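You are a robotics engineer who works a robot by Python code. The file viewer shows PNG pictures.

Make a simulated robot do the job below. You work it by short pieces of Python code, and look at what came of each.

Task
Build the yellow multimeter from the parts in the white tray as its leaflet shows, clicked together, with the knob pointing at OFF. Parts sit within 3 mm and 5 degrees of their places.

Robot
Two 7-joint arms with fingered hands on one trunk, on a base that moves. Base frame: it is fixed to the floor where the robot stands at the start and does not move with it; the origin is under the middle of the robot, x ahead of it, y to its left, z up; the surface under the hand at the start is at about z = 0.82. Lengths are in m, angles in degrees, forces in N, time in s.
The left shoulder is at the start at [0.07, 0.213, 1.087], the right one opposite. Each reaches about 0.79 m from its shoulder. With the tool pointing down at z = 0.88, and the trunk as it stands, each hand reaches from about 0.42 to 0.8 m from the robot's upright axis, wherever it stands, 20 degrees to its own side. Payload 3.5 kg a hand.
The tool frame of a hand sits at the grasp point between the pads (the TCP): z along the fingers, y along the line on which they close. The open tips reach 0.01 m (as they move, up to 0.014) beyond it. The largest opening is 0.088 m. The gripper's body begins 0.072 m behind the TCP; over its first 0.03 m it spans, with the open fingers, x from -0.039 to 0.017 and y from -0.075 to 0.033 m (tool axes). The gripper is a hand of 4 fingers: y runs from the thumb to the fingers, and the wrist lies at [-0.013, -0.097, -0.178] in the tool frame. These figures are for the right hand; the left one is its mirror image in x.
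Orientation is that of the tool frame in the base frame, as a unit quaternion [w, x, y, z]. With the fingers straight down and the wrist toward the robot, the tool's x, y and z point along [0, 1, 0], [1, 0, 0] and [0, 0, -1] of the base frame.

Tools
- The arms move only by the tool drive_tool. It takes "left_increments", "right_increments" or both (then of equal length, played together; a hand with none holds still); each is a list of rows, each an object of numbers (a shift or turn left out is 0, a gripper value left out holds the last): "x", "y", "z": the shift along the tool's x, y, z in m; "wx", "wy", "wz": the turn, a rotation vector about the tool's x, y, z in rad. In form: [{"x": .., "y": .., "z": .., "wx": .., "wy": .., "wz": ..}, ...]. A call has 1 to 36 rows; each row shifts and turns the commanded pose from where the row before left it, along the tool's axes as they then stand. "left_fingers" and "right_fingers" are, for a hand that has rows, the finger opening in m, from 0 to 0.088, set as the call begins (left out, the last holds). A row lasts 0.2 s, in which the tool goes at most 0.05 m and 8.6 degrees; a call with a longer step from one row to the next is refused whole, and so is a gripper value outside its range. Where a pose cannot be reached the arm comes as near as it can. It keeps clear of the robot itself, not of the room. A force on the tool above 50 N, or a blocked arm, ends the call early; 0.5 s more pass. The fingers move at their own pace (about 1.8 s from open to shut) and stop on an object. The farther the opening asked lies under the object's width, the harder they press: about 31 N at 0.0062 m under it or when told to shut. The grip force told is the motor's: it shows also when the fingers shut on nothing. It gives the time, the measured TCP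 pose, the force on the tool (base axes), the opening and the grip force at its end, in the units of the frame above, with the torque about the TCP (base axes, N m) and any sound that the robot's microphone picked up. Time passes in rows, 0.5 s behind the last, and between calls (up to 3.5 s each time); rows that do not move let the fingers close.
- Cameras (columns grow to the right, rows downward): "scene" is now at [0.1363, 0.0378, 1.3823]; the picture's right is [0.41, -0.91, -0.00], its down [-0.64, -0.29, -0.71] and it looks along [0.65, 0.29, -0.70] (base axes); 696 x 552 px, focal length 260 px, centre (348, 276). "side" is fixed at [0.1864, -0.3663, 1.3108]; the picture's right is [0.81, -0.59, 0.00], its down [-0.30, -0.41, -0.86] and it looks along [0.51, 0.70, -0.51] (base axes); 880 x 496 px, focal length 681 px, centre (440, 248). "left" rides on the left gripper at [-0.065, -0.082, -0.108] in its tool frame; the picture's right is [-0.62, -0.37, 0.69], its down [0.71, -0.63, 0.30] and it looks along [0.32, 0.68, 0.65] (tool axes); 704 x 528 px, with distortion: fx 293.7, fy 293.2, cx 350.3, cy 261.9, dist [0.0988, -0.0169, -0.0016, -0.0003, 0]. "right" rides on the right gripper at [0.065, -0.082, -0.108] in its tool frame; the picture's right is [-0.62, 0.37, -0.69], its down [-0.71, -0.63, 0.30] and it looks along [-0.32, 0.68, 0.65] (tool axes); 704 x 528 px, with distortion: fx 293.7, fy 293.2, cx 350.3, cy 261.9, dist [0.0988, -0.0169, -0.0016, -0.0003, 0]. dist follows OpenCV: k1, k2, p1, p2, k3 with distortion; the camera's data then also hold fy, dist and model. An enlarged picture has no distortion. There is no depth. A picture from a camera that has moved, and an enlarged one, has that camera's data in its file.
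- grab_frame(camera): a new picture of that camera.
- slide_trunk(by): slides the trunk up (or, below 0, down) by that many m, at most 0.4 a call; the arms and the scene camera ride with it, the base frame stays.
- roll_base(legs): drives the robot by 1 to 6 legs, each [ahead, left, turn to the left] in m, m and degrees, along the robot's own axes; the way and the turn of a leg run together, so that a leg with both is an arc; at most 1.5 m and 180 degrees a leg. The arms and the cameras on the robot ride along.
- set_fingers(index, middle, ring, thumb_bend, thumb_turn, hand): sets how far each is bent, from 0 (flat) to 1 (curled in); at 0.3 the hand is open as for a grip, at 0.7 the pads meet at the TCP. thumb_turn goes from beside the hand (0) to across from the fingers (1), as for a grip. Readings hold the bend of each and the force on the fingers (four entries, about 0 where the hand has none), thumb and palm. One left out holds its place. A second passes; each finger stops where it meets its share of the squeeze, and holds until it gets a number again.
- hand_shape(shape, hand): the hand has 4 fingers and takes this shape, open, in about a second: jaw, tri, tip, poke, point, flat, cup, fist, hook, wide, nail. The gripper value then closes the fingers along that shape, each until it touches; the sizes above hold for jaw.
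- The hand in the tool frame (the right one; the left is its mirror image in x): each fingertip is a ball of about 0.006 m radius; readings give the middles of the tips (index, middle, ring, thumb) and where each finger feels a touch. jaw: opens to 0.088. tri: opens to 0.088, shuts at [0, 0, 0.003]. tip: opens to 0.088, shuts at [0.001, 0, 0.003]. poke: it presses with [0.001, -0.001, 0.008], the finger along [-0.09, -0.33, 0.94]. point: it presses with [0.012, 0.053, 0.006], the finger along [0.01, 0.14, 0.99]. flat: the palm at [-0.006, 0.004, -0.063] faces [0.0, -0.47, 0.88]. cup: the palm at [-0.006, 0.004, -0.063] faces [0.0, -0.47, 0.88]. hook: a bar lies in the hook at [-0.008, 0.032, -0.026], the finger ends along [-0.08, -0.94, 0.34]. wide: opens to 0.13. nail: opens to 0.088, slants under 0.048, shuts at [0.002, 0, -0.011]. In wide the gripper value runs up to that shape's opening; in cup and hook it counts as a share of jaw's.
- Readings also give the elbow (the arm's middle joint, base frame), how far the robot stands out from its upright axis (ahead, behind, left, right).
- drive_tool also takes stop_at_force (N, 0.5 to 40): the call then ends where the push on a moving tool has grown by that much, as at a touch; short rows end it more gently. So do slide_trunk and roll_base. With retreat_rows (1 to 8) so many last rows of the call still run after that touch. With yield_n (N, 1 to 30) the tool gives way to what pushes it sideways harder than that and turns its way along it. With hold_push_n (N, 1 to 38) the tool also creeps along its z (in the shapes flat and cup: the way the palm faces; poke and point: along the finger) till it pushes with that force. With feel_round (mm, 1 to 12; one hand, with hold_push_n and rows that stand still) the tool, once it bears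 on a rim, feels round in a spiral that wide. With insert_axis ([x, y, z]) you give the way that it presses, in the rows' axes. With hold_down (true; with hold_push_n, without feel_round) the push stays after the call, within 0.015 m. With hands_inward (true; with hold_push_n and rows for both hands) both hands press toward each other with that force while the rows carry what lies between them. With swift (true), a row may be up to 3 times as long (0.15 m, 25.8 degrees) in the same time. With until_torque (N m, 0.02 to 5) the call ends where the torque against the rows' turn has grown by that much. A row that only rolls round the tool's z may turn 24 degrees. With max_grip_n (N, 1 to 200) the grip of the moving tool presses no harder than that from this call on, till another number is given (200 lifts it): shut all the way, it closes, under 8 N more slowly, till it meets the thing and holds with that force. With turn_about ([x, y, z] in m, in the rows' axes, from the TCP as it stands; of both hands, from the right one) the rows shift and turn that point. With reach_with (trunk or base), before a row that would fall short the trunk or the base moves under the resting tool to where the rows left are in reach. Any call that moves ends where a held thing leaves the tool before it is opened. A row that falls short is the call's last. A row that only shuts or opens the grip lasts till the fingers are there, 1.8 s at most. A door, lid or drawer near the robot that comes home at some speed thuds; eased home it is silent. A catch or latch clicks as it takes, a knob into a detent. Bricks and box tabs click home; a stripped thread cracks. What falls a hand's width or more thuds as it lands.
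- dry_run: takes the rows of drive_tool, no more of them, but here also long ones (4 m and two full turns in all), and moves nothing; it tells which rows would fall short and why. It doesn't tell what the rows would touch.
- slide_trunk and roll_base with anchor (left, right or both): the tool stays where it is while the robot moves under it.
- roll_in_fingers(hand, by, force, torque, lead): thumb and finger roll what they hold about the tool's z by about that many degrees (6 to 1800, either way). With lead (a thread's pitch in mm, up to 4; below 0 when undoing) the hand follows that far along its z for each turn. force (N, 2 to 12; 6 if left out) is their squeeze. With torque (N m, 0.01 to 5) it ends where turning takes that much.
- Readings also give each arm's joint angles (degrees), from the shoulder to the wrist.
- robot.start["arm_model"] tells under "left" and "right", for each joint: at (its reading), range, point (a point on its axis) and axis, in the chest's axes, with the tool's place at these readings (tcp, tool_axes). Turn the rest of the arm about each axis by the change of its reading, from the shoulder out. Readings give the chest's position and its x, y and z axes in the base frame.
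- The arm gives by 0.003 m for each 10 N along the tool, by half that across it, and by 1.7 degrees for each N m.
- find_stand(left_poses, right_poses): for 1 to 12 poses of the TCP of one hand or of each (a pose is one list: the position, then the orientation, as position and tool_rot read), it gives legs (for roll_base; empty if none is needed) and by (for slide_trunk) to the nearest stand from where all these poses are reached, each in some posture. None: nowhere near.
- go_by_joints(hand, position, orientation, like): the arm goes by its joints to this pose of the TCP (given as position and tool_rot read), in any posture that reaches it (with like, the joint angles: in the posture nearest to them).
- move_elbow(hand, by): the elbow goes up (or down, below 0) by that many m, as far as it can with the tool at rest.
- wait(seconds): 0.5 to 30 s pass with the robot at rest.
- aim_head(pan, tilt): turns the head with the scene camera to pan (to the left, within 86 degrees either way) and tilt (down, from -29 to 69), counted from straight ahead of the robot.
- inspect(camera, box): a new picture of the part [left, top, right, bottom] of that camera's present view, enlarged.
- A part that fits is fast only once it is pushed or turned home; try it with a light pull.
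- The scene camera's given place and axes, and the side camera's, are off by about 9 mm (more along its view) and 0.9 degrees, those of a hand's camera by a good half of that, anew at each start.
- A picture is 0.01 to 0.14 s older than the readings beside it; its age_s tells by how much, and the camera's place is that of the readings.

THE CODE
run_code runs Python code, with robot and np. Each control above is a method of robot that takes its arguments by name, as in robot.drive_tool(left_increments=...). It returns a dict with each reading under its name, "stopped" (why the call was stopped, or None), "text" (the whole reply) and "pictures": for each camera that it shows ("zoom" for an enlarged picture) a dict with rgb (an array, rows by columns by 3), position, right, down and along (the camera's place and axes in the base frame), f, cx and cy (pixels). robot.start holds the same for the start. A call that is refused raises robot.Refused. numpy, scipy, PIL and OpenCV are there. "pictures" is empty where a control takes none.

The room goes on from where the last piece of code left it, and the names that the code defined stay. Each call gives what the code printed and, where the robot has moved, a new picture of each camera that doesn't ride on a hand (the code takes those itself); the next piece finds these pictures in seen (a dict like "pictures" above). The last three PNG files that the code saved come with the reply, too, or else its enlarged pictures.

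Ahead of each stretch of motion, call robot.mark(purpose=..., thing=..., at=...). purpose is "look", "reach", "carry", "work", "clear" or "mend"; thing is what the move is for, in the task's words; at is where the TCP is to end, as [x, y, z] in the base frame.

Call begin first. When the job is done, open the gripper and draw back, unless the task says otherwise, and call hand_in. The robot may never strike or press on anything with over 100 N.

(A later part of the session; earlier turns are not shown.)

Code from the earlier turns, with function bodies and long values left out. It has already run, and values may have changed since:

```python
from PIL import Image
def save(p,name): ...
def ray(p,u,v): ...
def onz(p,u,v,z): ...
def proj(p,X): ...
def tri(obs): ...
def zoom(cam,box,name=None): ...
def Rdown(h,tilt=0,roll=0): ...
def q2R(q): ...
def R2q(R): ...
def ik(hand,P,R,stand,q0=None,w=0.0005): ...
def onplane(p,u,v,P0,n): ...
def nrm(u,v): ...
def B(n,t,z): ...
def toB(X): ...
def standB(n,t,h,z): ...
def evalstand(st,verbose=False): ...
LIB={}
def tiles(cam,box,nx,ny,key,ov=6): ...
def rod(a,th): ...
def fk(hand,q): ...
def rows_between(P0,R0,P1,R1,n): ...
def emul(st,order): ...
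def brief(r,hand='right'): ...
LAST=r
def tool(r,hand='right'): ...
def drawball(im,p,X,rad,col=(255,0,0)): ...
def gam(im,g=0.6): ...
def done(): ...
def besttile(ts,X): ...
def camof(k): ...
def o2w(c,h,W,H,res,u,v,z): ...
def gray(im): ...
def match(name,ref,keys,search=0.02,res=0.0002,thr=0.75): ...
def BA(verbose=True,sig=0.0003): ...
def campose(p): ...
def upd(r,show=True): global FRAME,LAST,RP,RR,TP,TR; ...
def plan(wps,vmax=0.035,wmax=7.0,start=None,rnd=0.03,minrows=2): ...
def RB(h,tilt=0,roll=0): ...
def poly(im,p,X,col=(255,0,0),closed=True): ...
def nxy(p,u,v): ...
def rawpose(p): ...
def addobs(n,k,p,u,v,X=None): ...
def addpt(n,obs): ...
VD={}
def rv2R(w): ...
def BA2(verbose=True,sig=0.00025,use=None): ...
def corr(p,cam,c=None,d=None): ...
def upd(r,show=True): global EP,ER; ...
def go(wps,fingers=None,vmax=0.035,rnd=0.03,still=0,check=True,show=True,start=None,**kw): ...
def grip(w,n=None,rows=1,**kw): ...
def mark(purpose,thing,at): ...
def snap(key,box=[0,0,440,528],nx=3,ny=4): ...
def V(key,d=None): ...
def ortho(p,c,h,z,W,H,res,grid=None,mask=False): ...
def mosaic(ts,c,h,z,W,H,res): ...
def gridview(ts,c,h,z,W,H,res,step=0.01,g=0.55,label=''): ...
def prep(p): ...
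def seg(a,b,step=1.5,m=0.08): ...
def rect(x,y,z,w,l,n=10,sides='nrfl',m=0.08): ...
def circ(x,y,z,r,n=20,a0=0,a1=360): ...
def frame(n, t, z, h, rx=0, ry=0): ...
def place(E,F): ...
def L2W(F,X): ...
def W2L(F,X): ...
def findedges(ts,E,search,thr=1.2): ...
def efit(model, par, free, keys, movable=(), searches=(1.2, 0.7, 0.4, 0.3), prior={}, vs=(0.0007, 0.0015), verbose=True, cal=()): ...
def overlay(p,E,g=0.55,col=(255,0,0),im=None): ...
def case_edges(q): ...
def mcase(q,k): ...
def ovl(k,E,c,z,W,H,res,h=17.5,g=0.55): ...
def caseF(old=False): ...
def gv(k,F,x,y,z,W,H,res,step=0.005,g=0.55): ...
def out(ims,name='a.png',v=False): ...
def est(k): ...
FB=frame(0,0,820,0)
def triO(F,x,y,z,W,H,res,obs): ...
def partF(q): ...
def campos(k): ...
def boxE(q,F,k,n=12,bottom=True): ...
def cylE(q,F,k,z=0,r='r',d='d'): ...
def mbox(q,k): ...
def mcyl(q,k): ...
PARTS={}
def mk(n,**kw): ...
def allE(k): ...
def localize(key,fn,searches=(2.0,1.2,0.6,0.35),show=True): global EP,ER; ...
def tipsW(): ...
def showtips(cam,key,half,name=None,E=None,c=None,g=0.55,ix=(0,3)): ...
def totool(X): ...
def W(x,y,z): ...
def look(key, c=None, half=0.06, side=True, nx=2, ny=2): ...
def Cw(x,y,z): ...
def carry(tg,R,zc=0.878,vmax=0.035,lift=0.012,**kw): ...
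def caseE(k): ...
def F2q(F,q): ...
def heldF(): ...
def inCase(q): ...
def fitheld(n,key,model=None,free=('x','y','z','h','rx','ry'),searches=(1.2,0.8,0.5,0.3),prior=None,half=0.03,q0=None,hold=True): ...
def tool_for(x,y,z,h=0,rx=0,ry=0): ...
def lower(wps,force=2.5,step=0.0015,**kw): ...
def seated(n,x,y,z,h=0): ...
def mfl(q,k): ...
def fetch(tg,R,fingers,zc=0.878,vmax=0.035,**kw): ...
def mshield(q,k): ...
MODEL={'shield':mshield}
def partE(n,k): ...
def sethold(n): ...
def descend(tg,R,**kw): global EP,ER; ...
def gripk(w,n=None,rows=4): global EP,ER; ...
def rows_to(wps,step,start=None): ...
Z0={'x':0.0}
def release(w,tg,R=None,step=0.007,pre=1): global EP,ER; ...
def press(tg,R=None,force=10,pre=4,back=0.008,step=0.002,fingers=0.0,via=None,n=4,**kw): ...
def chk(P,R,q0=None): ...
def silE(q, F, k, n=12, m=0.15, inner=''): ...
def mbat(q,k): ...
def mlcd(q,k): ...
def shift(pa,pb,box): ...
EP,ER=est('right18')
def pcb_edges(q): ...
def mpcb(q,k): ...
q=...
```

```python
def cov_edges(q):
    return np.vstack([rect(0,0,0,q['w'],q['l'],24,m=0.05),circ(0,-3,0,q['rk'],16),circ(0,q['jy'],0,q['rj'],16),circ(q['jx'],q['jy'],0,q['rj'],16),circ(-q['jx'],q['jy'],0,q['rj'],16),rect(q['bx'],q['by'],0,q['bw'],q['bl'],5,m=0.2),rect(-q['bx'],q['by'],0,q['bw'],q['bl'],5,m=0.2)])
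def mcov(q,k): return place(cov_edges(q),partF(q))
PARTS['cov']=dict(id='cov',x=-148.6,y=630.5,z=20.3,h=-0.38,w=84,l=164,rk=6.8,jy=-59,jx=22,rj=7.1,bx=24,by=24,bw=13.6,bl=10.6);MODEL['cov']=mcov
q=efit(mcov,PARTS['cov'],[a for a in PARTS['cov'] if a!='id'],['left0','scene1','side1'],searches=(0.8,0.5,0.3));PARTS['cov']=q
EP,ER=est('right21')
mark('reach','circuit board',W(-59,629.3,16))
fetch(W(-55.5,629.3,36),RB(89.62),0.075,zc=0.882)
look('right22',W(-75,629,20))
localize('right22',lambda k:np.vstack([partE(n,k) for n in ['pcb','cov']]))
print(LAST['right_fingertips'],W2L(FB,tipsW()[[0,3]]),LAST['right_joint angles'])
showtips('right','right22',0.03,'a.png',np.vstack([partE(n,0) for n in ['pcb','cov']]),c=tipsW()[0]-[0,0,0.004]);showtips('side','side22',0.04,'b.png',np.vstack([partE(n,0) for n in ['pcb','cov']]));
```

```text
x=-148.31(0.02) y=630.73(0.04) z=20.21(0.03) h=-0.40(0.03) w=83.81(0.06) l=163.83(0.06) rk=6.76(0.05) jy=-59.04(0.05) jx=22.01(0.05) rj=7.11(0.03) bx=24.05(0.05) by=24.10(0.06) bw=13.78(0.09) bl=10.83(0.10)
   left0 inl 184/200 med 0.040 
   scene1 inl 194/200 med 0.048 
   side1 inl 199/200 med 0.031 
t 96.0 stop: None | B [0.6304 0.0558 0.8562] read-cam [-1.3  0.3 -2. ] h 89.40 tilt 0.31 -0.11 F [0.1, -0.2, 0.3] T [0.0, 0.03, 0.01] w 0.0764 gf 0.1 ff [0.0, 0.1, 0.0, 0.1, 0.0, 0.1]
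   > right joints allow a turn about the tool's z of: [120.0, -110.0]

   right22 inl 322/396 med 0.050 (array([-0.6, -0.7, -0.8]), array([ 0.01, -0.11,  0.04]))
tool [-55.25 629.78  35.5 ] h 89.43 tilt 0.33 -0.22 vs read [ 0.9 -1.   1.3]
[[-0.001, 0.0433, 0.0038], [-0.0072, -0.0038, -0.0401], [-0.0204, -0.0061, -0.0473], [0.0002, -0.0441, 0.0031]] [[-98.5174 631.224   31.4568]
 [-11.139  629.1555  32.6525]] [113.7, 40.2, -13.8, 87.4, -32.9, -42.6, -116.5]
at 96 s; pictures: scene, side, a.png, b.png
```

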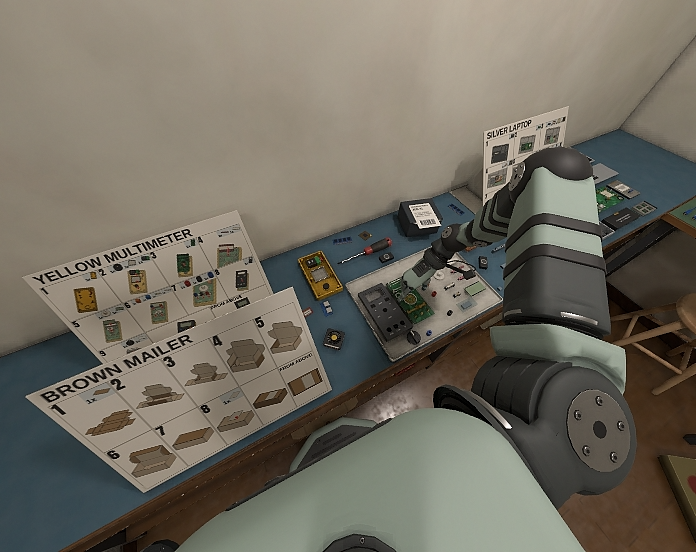

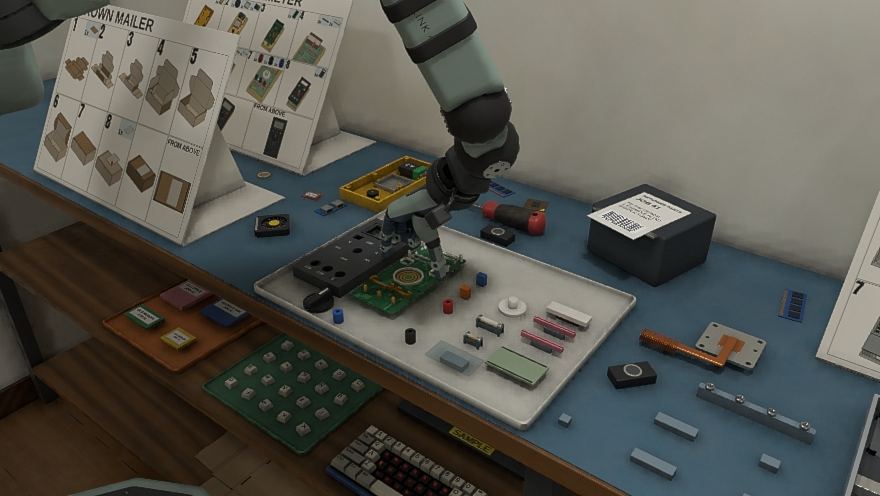

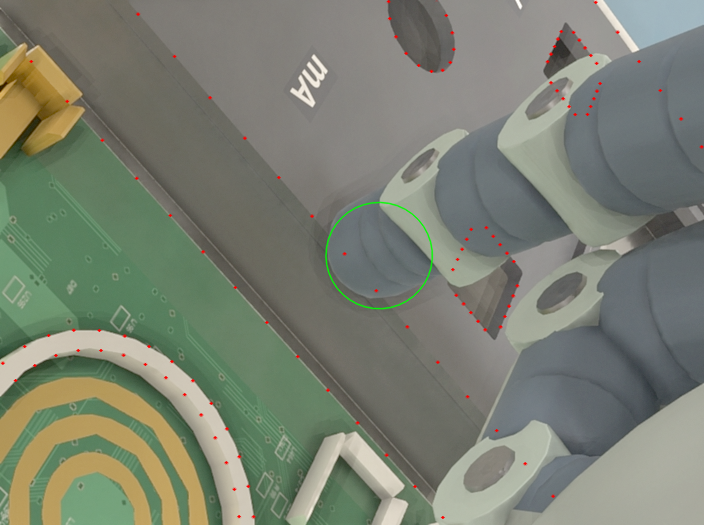

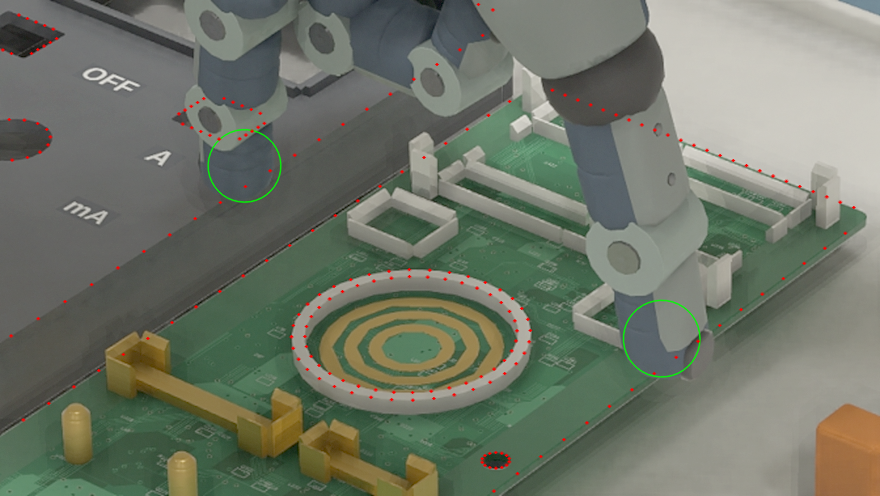

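```python
pS=showtips('side','side22',0.04);pH=showtips('right','right22',0.03,c=tipsW()[0]-[0,0,0.004])
X,e=tri([(pS,210,120),(pH,421,165)]);print('index knuckle',totool(X).round(1),e)
R=RB(89.62)
r=go([(W(-55.6,629.0,25.8),R),(W(-59.6,629.0,25.3),R),(W(-58.8,629.0,21),R),(W(-58.6,629.0,17.2),R)],vmax=0.003,rnd=0.001,check=False,stop_at_force=3)
look('right23',W(-75,629,15))
localize('right23',lambda k:partE('pcb',k))
print(LAST['right_fingertips'],LAST.get('right_touch'),W2L(FB,tipsW()[[0,3]]))
PARTS['cov']=efit(mcov,PARTS['cov'],['x','y','h'],['right23','side23'],searches=(4,2,1,0.4))
showtips('right','right23',0.03,'a.png',np.vstack([partE(n,0) for n in ['pcb','cov']]),c=tipsW()[0]-[0,0,0.004]);showtips('side','side23',0.04,'b.png',np.vstack([partE(n,0) for n in ['pcb','cov']]));
```

```text
index knuckle [ 7.4 42.7 -9.4] [0.0002, 0.0002]
t 98.3 stop: None | B [0.6283 0.0581 0.8363] read-cam [0.9 0.5 0. ] h 89.63 tilt -0.18 0.23 F [0.8, -0.6, 0.5] T [-0.03, 0.0, 0.0] w 0.0764 gf 0.1 ff [0.1, 0.1, 0.1, 0.0, 0.0, 0.0]
   > right joints allow a turn about the tool's z of: [120.0, -110.0]

   right23 inl 169/196 med 0.046 (array([0.2, 0.4, 1.1]), array([-0.03, -0.23,  0.13]))
tool [-58.3  628.77  17.48] h 89.76 tilt -0.08 0.02 vs read [-0.5 -0.1  1.2]
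[[-0.001, 0.0433, 0.0038], [-0.0072, -0.0038, -0.0401], [-0.0204, -0.0061, -0.0473], [0.0002, -0.0441, 0.0031]] None [[-101.6021  629.9536   13.7378]
 [ -14.2071  628.3839   14.3211]]
x=-150.06(0.04) y=630.77(0.03) h=-0.44(0.05)
   right23 inl 133/200 med 0.086 
   side23 inl 95/200 med 0.077
at 98 s; pictures: scene, side, a.png, b.png
```

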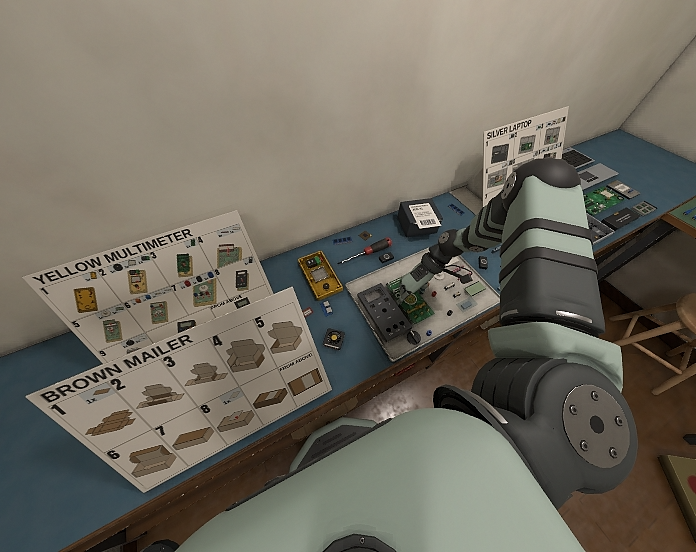

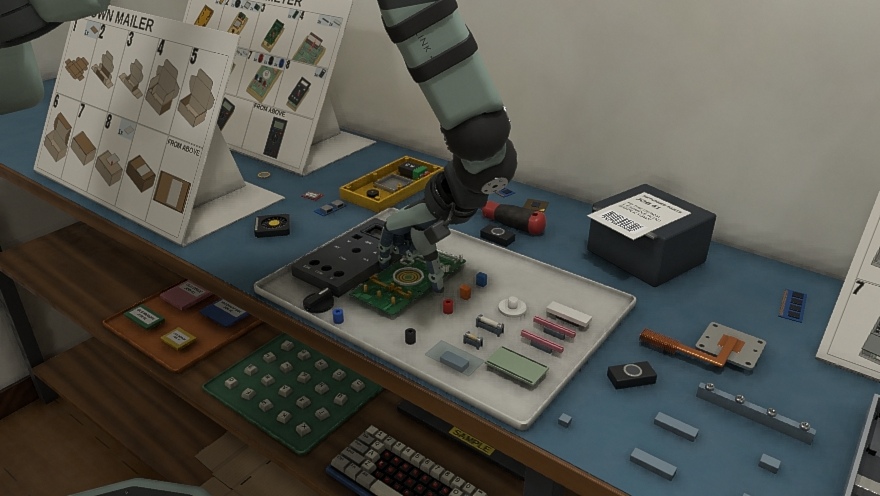

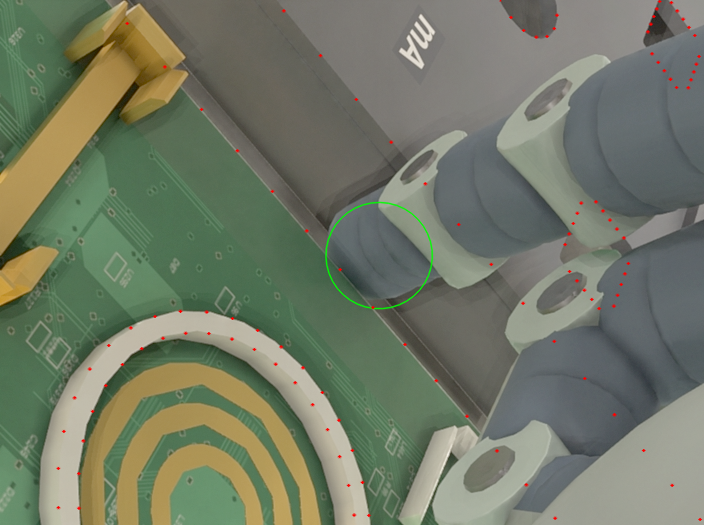

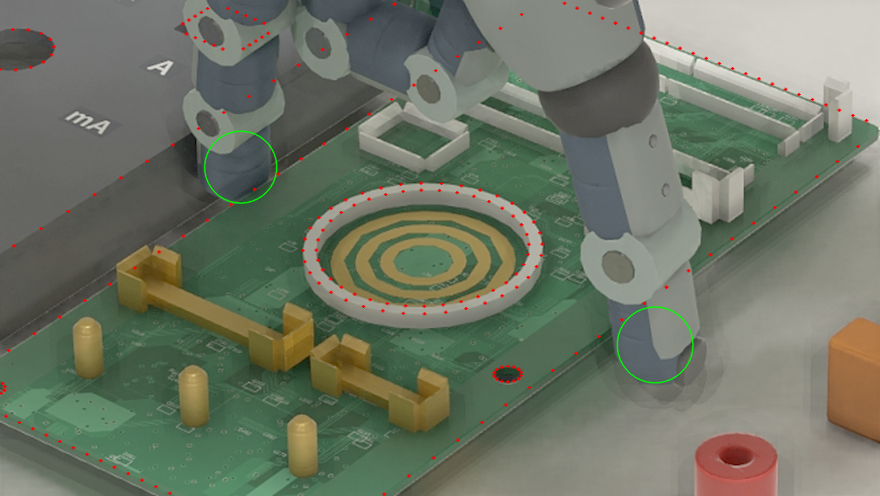

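```python
gripk(0.0,6,rows=5)
sethold('pcb')
mark('carry','circuit board',tool_for(0,0,22.8)[0])
go([(EP+[0,0,0.012],ER)],vmax=0.005,check=False)
print(LAST['right_fingertips'],LAST.get('right_touch'))
look('right24',W(-60,629,25))
localize('right24',lambda k:partE('cov',k))
q=fitheld('pcb','right24',mpcb,half=0.05,searches=(3,2,1.2,0.6,0.3),prior=dict(x=3,y=3,z=3,h=5,rx=5,ry=5))
```

```text
t 100.1 stop: None | B [0.6282 0.0579 0.8365] read-cam [ 0.8  0.5 -0. ] h 89.64 tilt -0.15 0.24 F [0.1, -0.4, 0.8] T [-0.05, -0.01, -0.01] w 0.0712 gf 5.9 ff [4.4, 0.0, 0.0, 0.0, 4.6, 0.0]
   > right joints allow a turn about the tool's z of: [120.0, -110.0]
tips [[0.0003, 0.0394, 0.0051], [-0.0063, -0.0024, -0.0482], [-0.0204, -0.0039, -0.0551], [-0.0002, -0.0406, 0.0031]] {'right_touch': [[-0.0003, 0.0353, 0.004], None, None, [0.0007, -0.0374, 0.0034]]}
hold [-0.5   1.3   4.11]
t 101.4 stop: stopped in row 5 (right hand): the held thing left the tool; the commanded pose is now the measured one | B [0.6288 0.0575 0.8452] read-cam [-0.5  1.6 -1.5] h 89.73 tilt -0.23 0.11 F [0.0, -0.5, 0.2] T [0.01, 0.02, -0.02] w 0.0557 gf 0.1 ff [0.0, 0.0, 0.0, 0.0, 0.0, 0.1]
   > right joints allow a turn about the tool's z of: [120.0, -110.0]
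   > stopped in row 5 (right hand): the held thing left the tool; the commanded pose is now the measured one
[[0.0001, 0.0338, 0.0045], [-0.0069, -0.0044, -0.0403], [-0.0207, -0.0065, -0.0478], [-0.0003, -0.0347, 0.0023]] None

   right24 inl 142/200 med 0.044 (array([ 0.3, -0.1, -0. ]), array([ 0.02, -0.09,  0.03]))
tool [-57.32 629.15  25.36] h 89.75 tilt -0.21 -0.00 vs read [ 0.9 -1.6  1.7]
pred [ 204.95 -202.3    21.25] [0.73 0.02 0.13]
x=-59.36(0.05) y=630.18(0.03) z=20.59(0.06) h=-0.46(0.06) rx=-0.36(0.06) ry=0.69(0.08)
   right24 inl 107/196 med 0.097 
   side24 inl 79/196 med 0.238 
fit  [ 204.2  -201.79   20.59] [ 0.65 -0.36  0.69]
at 102 s; pictures: scene, side, a.png
```

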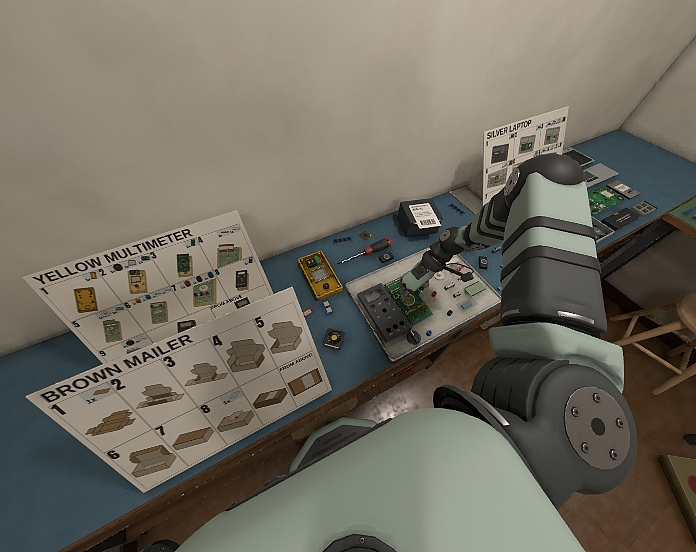

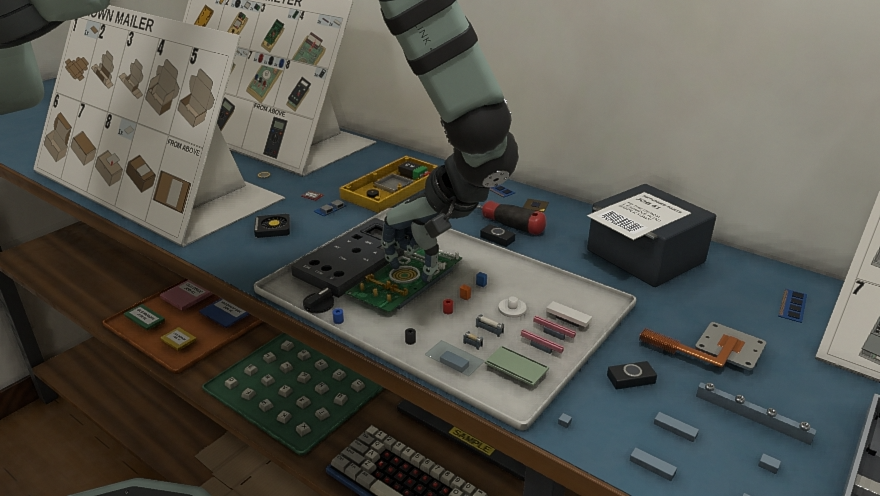

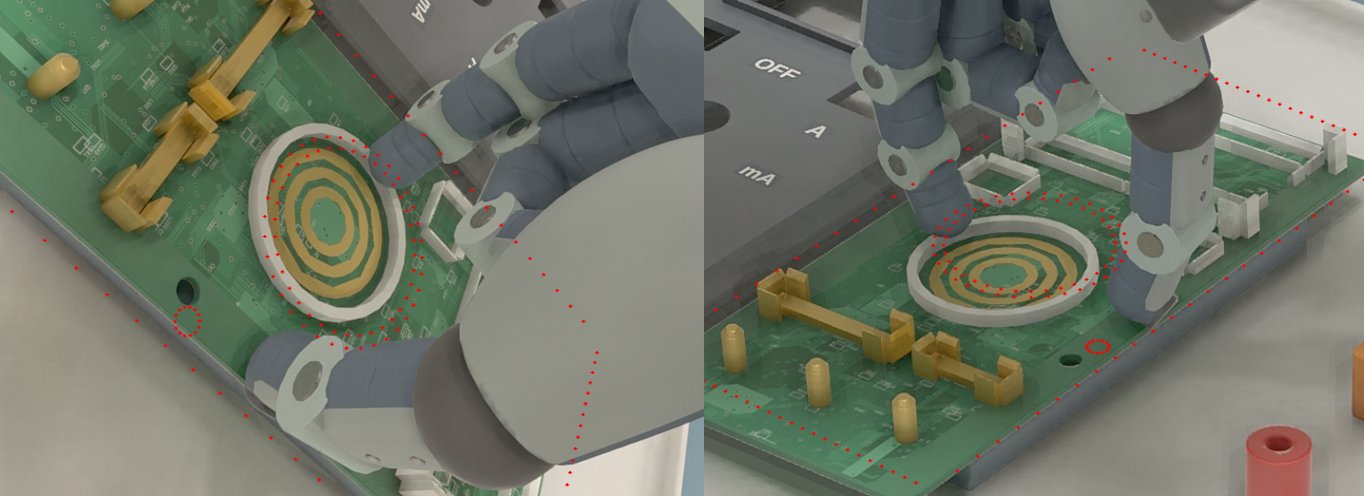

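```python
q0=dict(PARTS['pcb']);
a=showtips('right','right24',0.05,None,c=partF(q)[0]);b=showtips('side','side24',0.05,None,c=partF(q)[0])
print('ring',W2L(FB,tri([(a,326,221+16),(b,1003-704+110,270)])[0]),'hole',W2L(FB,tri([(a,188,291+16),(b,1070-704+110,360)])[0]))
print(W2L(FB,tipsW()[[0,3]]))
LIB['side24']=[zoom('side',[285,205,385,295]),zoom('side',[340,225,487,325])]
Image.fromarray(gam(LIB['side24'][1]['rgb'],0.7)).save('a.png');zoom('scene',[350,265,450,345],'b.png');Image.fromarray(gam(FRAME['rgb'],0.7)).save('c.png')
```

```text
ring [-64.1642 624.9991  16.0913] hole [-35.1722 609.6414  14.548 ]
[[-91.1391 629.1977  20.9809]
 [-22.6304 629.3013  22.93  ]]
at 102 s; pictures: a.png, b.png, c.png
```

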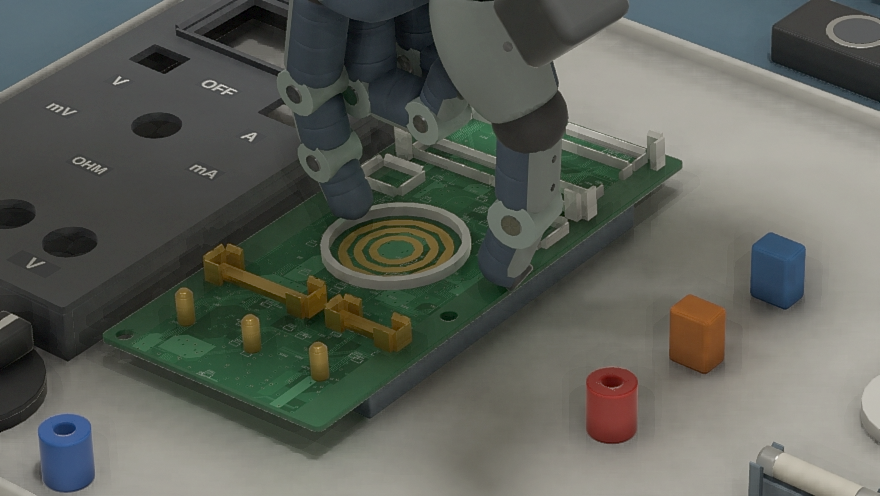

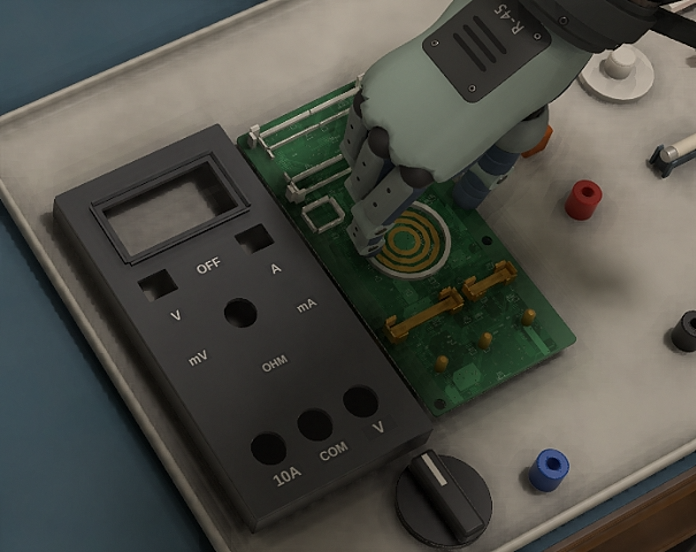

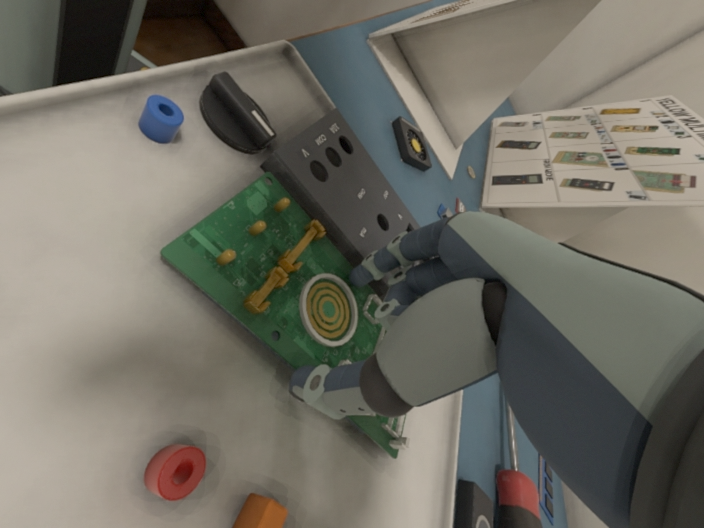

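```python
q=dict(PARTS['pcb']);q.update(x=-64.4,y=628.2,z=13.4,rx=0,ry=0)
tiles('scene',[360,270,440,335],1,1,'scene24');VD['scene24']=np.zeros(6)
E=partE('cov',0);efit(lambda q,k:E,{},[],['scene24'],['scene24'],searches=(2,1,0.5))
q=efit(mpcb,q,['x','y','z','h','rx','ry'],['right24','side24','scene24'],searches=(2,1.2,0.6,0.3));PARTS['pcb']=q
print(efit(mcov,PARTS['cov'],['x','y','h'],['side24'],searches=(1,0.4)) and '')
a=showtips('side','side24',0.028,None,c=tipsW()[[0,3]].mean(0)+[0,0,0.004]);
im=overlay(a,mpcb(q,0))
for i in (0,3): drawball(im,a,tipsW()[i],0.006,(0,255,0))
Image.fromarray(im).save('a.png')
```

```text
scene24 inl 183/200 med 0.045 (array([ 0.2, -0.2, -0.2]), array([-0.01, -0.01,  0.  ]))
x=-64.46(0.04) y=628.62(0.04) z=13.67(0.04) h=-1.69(0.05) rx=0.85(0.05) ry=-0.55(0.07)
   right24 inl 101/196 med 0.152 
   side24 inl 71/196 med 0.305 
   scene24 inl 47/196 med 0.473 
x=-150.23(0.05) y=630.75(0.05) h=-0.46(0.06)
   side24 inl 166/200 med 0.037
at 102 s; pictures: a.png
```

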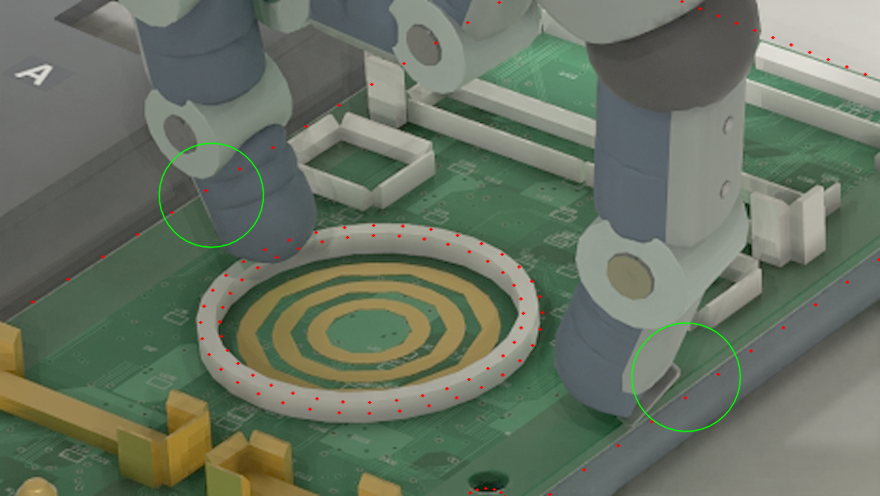

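```python
r=upd(robot.wait(seconds=0.5));print(r['right_fingertips'],r['right_bend'])
EP,ER=est('right24');print(W2L(FB,tipsW()[[0,3]]))
p=corr(LIB['side24'][1],'side')
print('block foot',W2L(FB,onz(p,366,416,0.8237)),W2L(FB,onz(p,633,227,0.8237)))
out([gv(k,FB,-62,628,13.4,520,900,0.0002,step=0.01,g=0.7) for k in ['right24','scene24','side24']])
```

```text
t 102.7 stop: None | B [0.6298 0.0578 0.8459] read-cam [-2.8  0.8 -1. ] h 89.71 tilt -0.15 0.13 F [-0.1, 0.6, 1.2] T [0.04, -0.02, 0.02] w 0.0227 gf 0.0 ff [2.1, 0.0, 0.0, 0.0, 0.3, 0.0]
[[-0.0004, 0.0179, 0.0045], [-0.0069, -0.0044, -0.0403], [-0.0207, -0.0065, -0.0478], [0.0006, -0.0203, 0.0037]] [0.58, 0.93, 0.95, 0.57, 1.0]
[[-75.2371 629.629   20.9227]
 [-37.0392 628.4637  21.5827]]
block foot [-34.4218 575.7587   3.7   ] [-31.8463 684.6738   3.7   ]
at 103 s; pictures: scene, side, a.png
```

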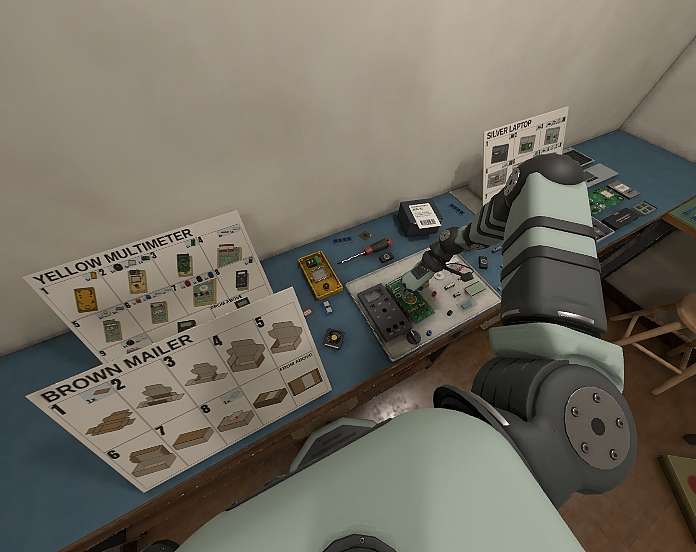

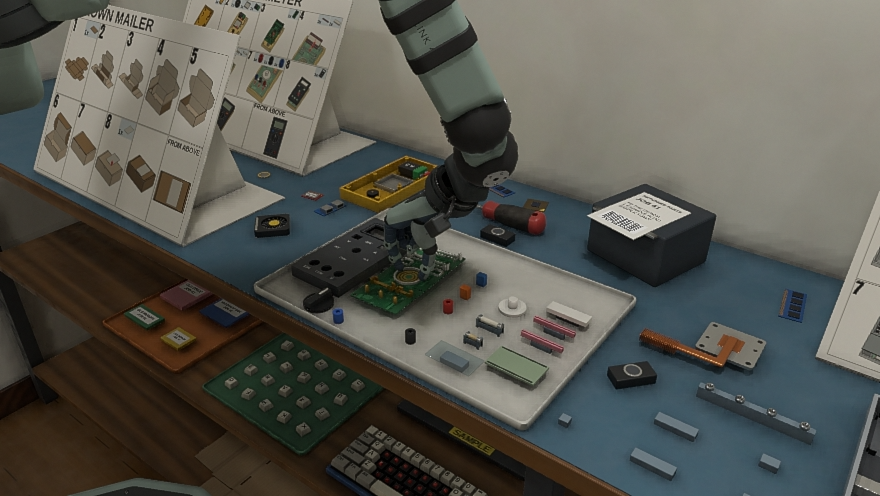

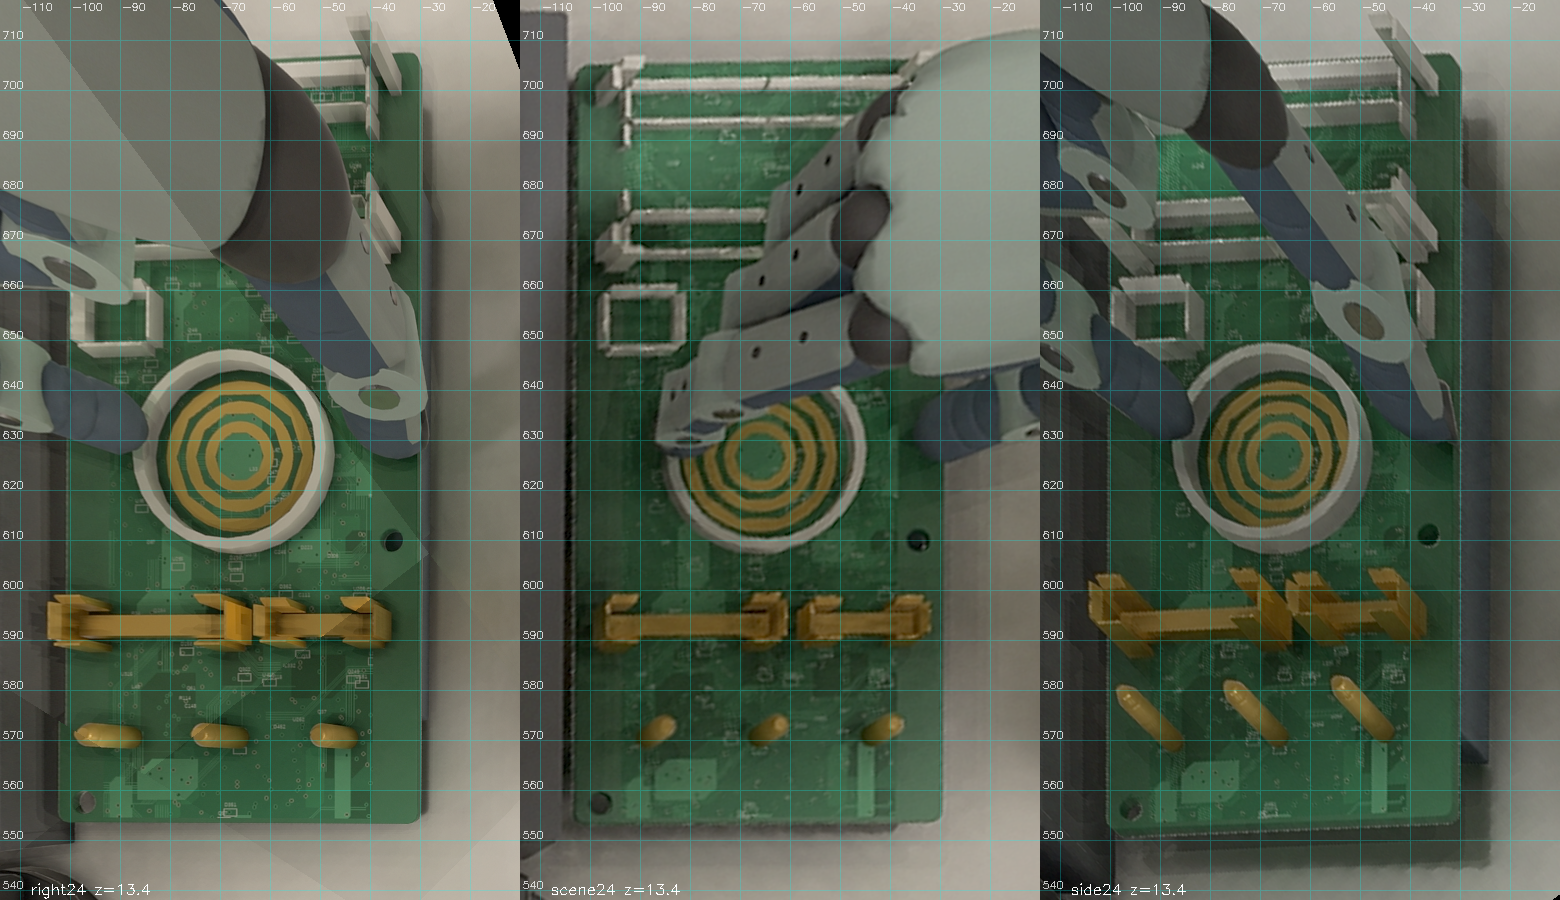

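```python
look('right25',W(-60,629,18));localize('right25',lambda k:partE('cov',k))
LIB['side25']=[zoom('side',[340,225,487,325])]
print(W2L(FB,tipsW()[[0,3]]),LAST.get('right_touch'))
out([gv(k,FB,-62,628,13.4,520,900,0.0002,step=0.01,g=0.7) for k in ['right25','side25']])
showtips('side','side25',0.028,'b.png');
```

```text
right25 inl 149/200 med 0.048 (array([-0.6, -0.5, -0.3]), array([ 0.11, -0.09,  0.04]))
tool [-57.75 629.26  25.76] h 89.75 tilt -0.22 0.02 vs read [ 2.3 -1.1  0.9]
[[-75.6666 629.7374  21.3344]
 [-37.4684 628.5738  21.9852]] [[0.0011, 0.0181, 0.0108], None, None, [0.0015, -0.0191, 0.0097]]
at 103 s; pictures: a.png, b.png
```

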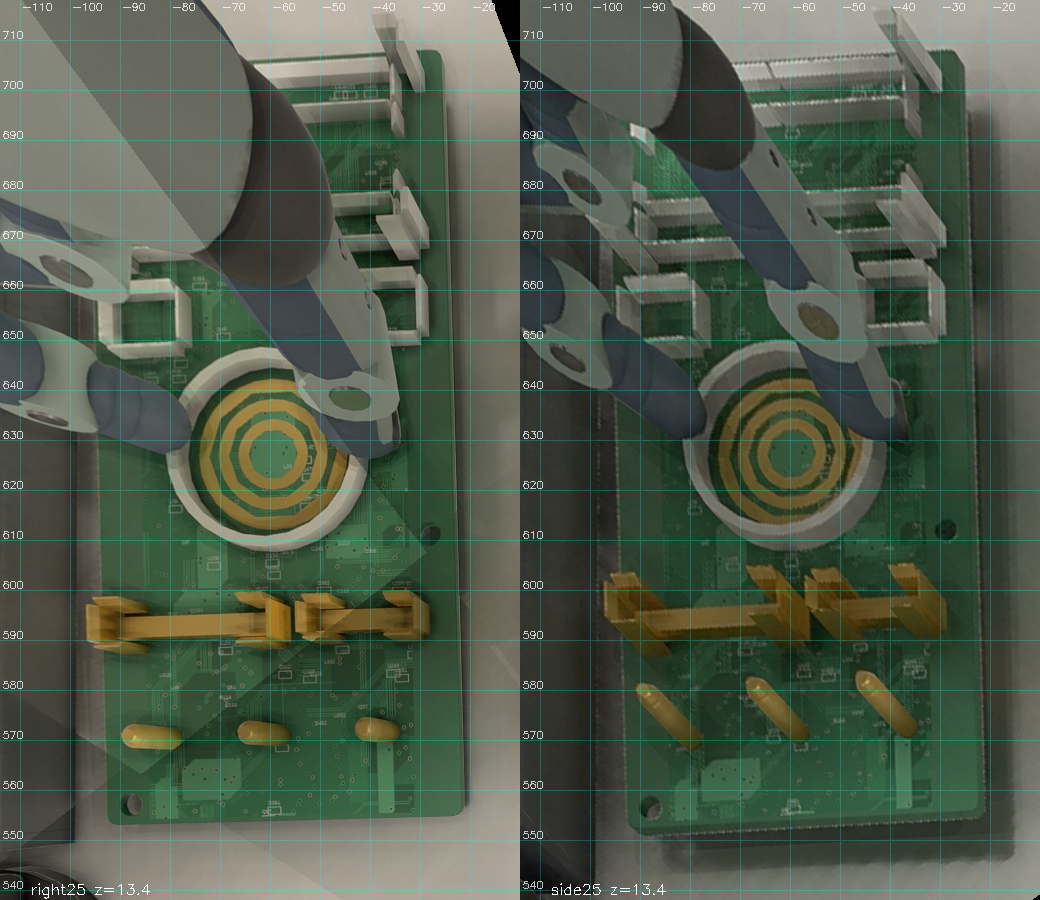

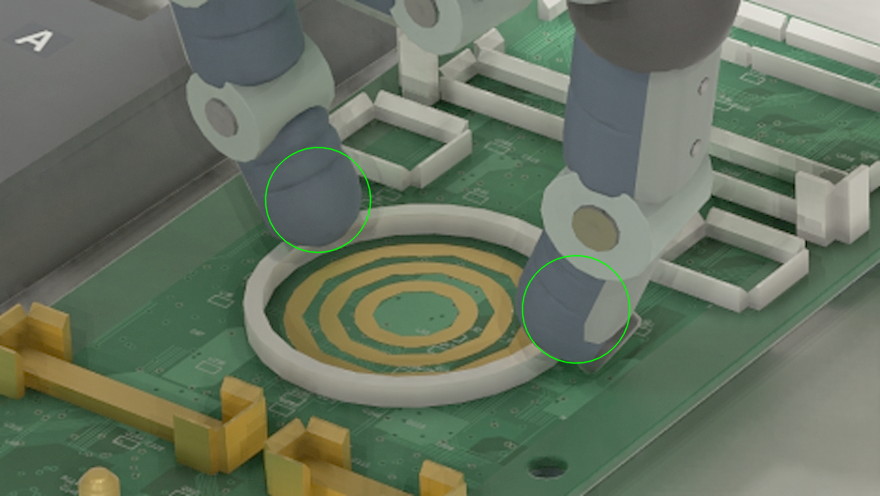

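```python
mark('mend','circuit board',W(-58,637,37))
go([(EP+[0,0,0.006],ER),(W(-57,636,37),RB(89.62))],vmax=0.006,rnd=0.002,check=False)
r=upd(robot.hand_shape(shape='tri',hand='right'));print(r['right_fingertips'])
look('right26',W(-60,629,18));localize('right26',lambda k:partE('cov',k))
LIB['side26']=[zoom('side',[340,225,487,325])]
out([gv(k,FB,-62,628,13.4,520,900,0.0002,step=0.01,g=0.7) for k in ['right26','side26']])
showtips('side','side26',0.04,'b.png',ix=(0,1,3));
```

```text
t 104.1 stop: None | B [0.6353 0.0583 0.8571] read-cam [-1.   0.6 -1.6] h 89.75 tilt -0.24 0.15 F [0.5, 0.5, 0.1] T [0.0, -0.02, 0.0] w 0.017 gf 5.9 ff [5.6, 0.0, 0.0, 0.1, 5.8, 0.0]
   > right joints allow a turn about the tool's z of: [120.0, -110.0]
t 105.0 stop: None | B [0.6353 0.0583 0.8572] read-cam [-1.1  0.6 -1.6] h 89.77 tilt -0.24 0.13 F [-0.1, 0.4, -0.6] T [0.03, -0.03, -0.01] w 0.0809 gf 0.1 ff [0.0, 0.0, 0.0, 0.0, 0.0, 0.0]
[[0.0061, 0.0467, 0.0027], [-0.008, 0.0466, 0.0039], [-0.0211, -0.0062, -0.0474], [-0.0001, -0.0478, 0.0023]]

   right26 inl 159/200 med 0.061 (array([ 0.6, -0.8, -0.9]), array([ 0.08, -0.09, -0.02]))
tool [-57.41 635.9   36.5 ] h 89.75 tilt -0.29 0.02 vs read [ 2.  -1.3  0.9]
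at 108 s; pictures: scene, side, a.png, b.png
```

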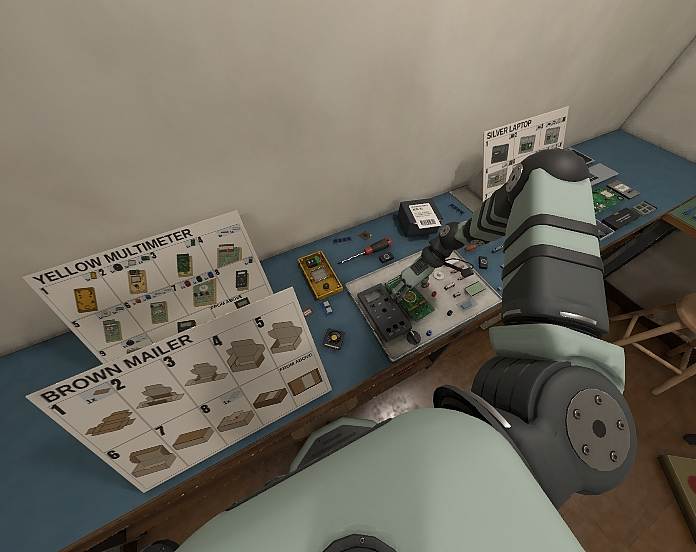

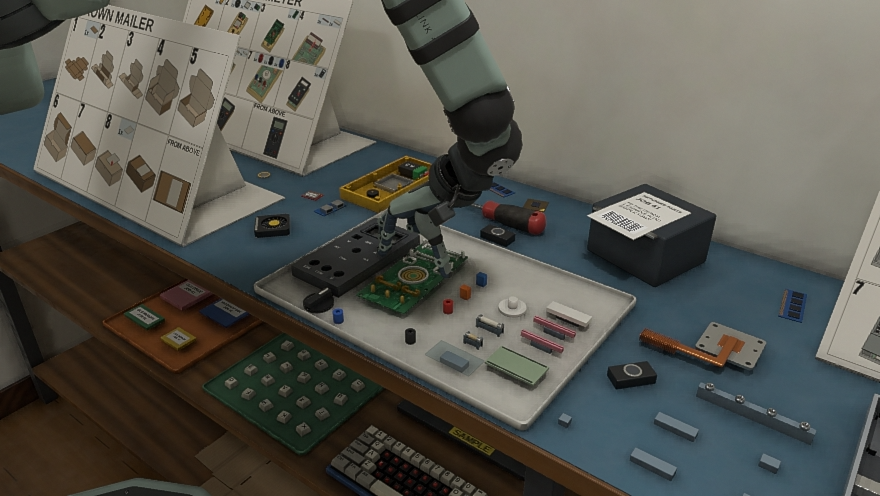

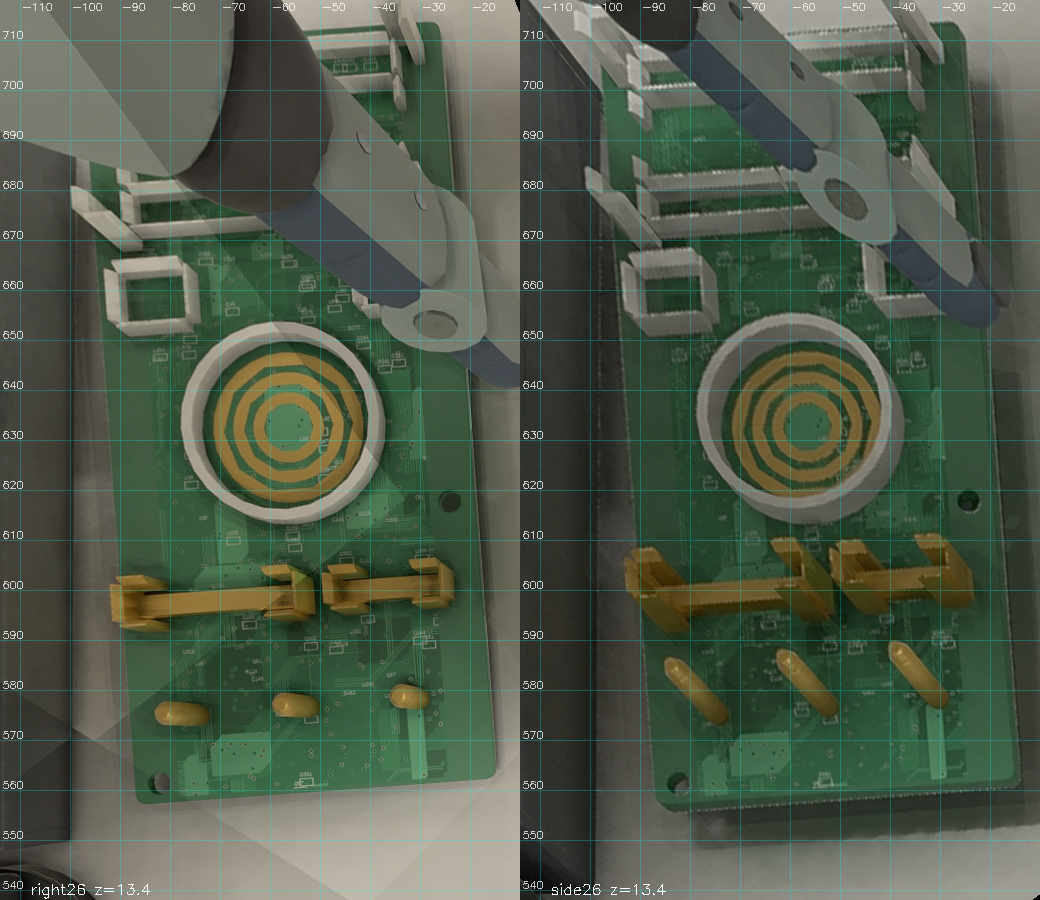

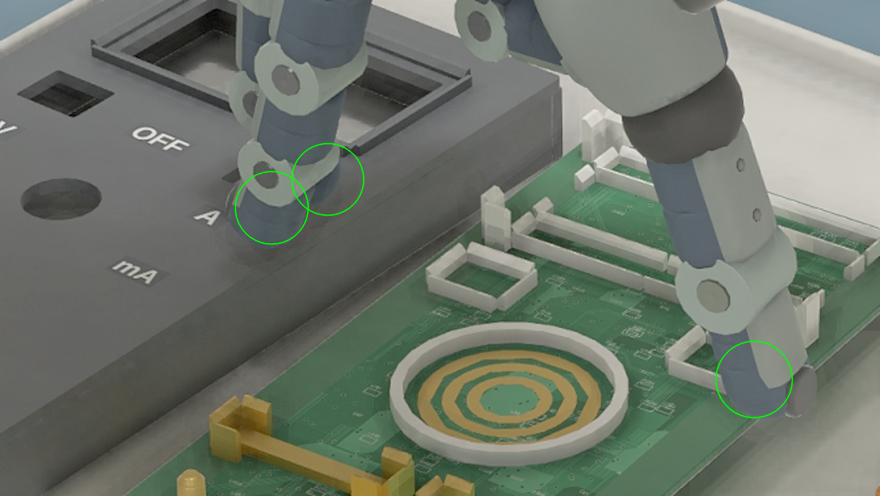

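```python
q=dict(PARTS['pcb']);q.update(x=-56.7,y=635.7,z=13.4,h=4.3,rx=0,ry=0)
q=efit(mpcb,q,['x','y','z','h','rx','ry'],['right26','side26'],searches=(2,1.2,0.6,0.3));PARTS['pcb']=q
F=partF(q);R=RB(90+q['h'])
mark('mend','circuit board',L2W(F,[0,6,0.3]))
tg=L2W(F,[0.3,6,0.4])
descend(tg,R,fingers=0.077,stop_at_force=3)
print(LAST['right_fingertips'],LAST.get('right_touch'))
look('right27',W(-60,640,14));localize('right27',lambda k:partE('pcb',k))
print(W2L(F,tipsW()[[0,1,3]]))
showtips('side','side27',0.03,'b.png',ix=(0,1,3));showtips('right','right27',0.055,'a.png',ix=(0,1,3));
```

```text
x=-56.58(0.04) y=635.61(0.03) z=13.38(0.04) h=4.18(0.04) rx=-0.04(0.04) ry=-0.15(0.07)
   right26 inl 169/196 med 0.063 
   side26 inl 164/196 med 0.107 
t 109.7 stop: stopped in row 5 (right hand): the force on the tool changed by as much as was asked; the commanded pose now lies on the row's line, as far along as the tool got | B [0.6393 0.0574 0.8453] read-cam [ 0.2 -0.9 -0.5] h 93.73 tilt 0.16 0.12 F [0.1, 0.4, -0.4] T [0.02, -0.02, 0.01] w 0.0789 gf 0.0 ff [0.0, 0.0, 0.0, 0.0, 0.0, 0.0]
   > right joints allow a turn about the tool's z of: [350.0, -110.0]
   > stopped in row 5 (right hand): the force on the tool changed by as much as was asked; the commanded pose now lies on the row's line, as far along as the tool got
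[[0.0076, 0.0431, 0.0037], [-0.0071, 0.0445, 0.0026], [-0.021, -0.0065, -0.0471], [0.0001, -0.0454, 0.0029]] None

   right27 inl 174/196 med 0.062 (array([ 0.9, -0.8,  0.2]), array([ 0.  , -0.17,  0.02]))
tool [-56.34 640.21  25.58] h 93.74 tilt 0.22 -0.04 vs read [1.  0.1 0.8]
[[-42.5424  -2.7111   8.4437]
 [-43.831   11.9978   9.5615]
 [ 46.0115   4.1088   9.3637]]
at 110 s; pictures: scene, side, b.png, a.png
```

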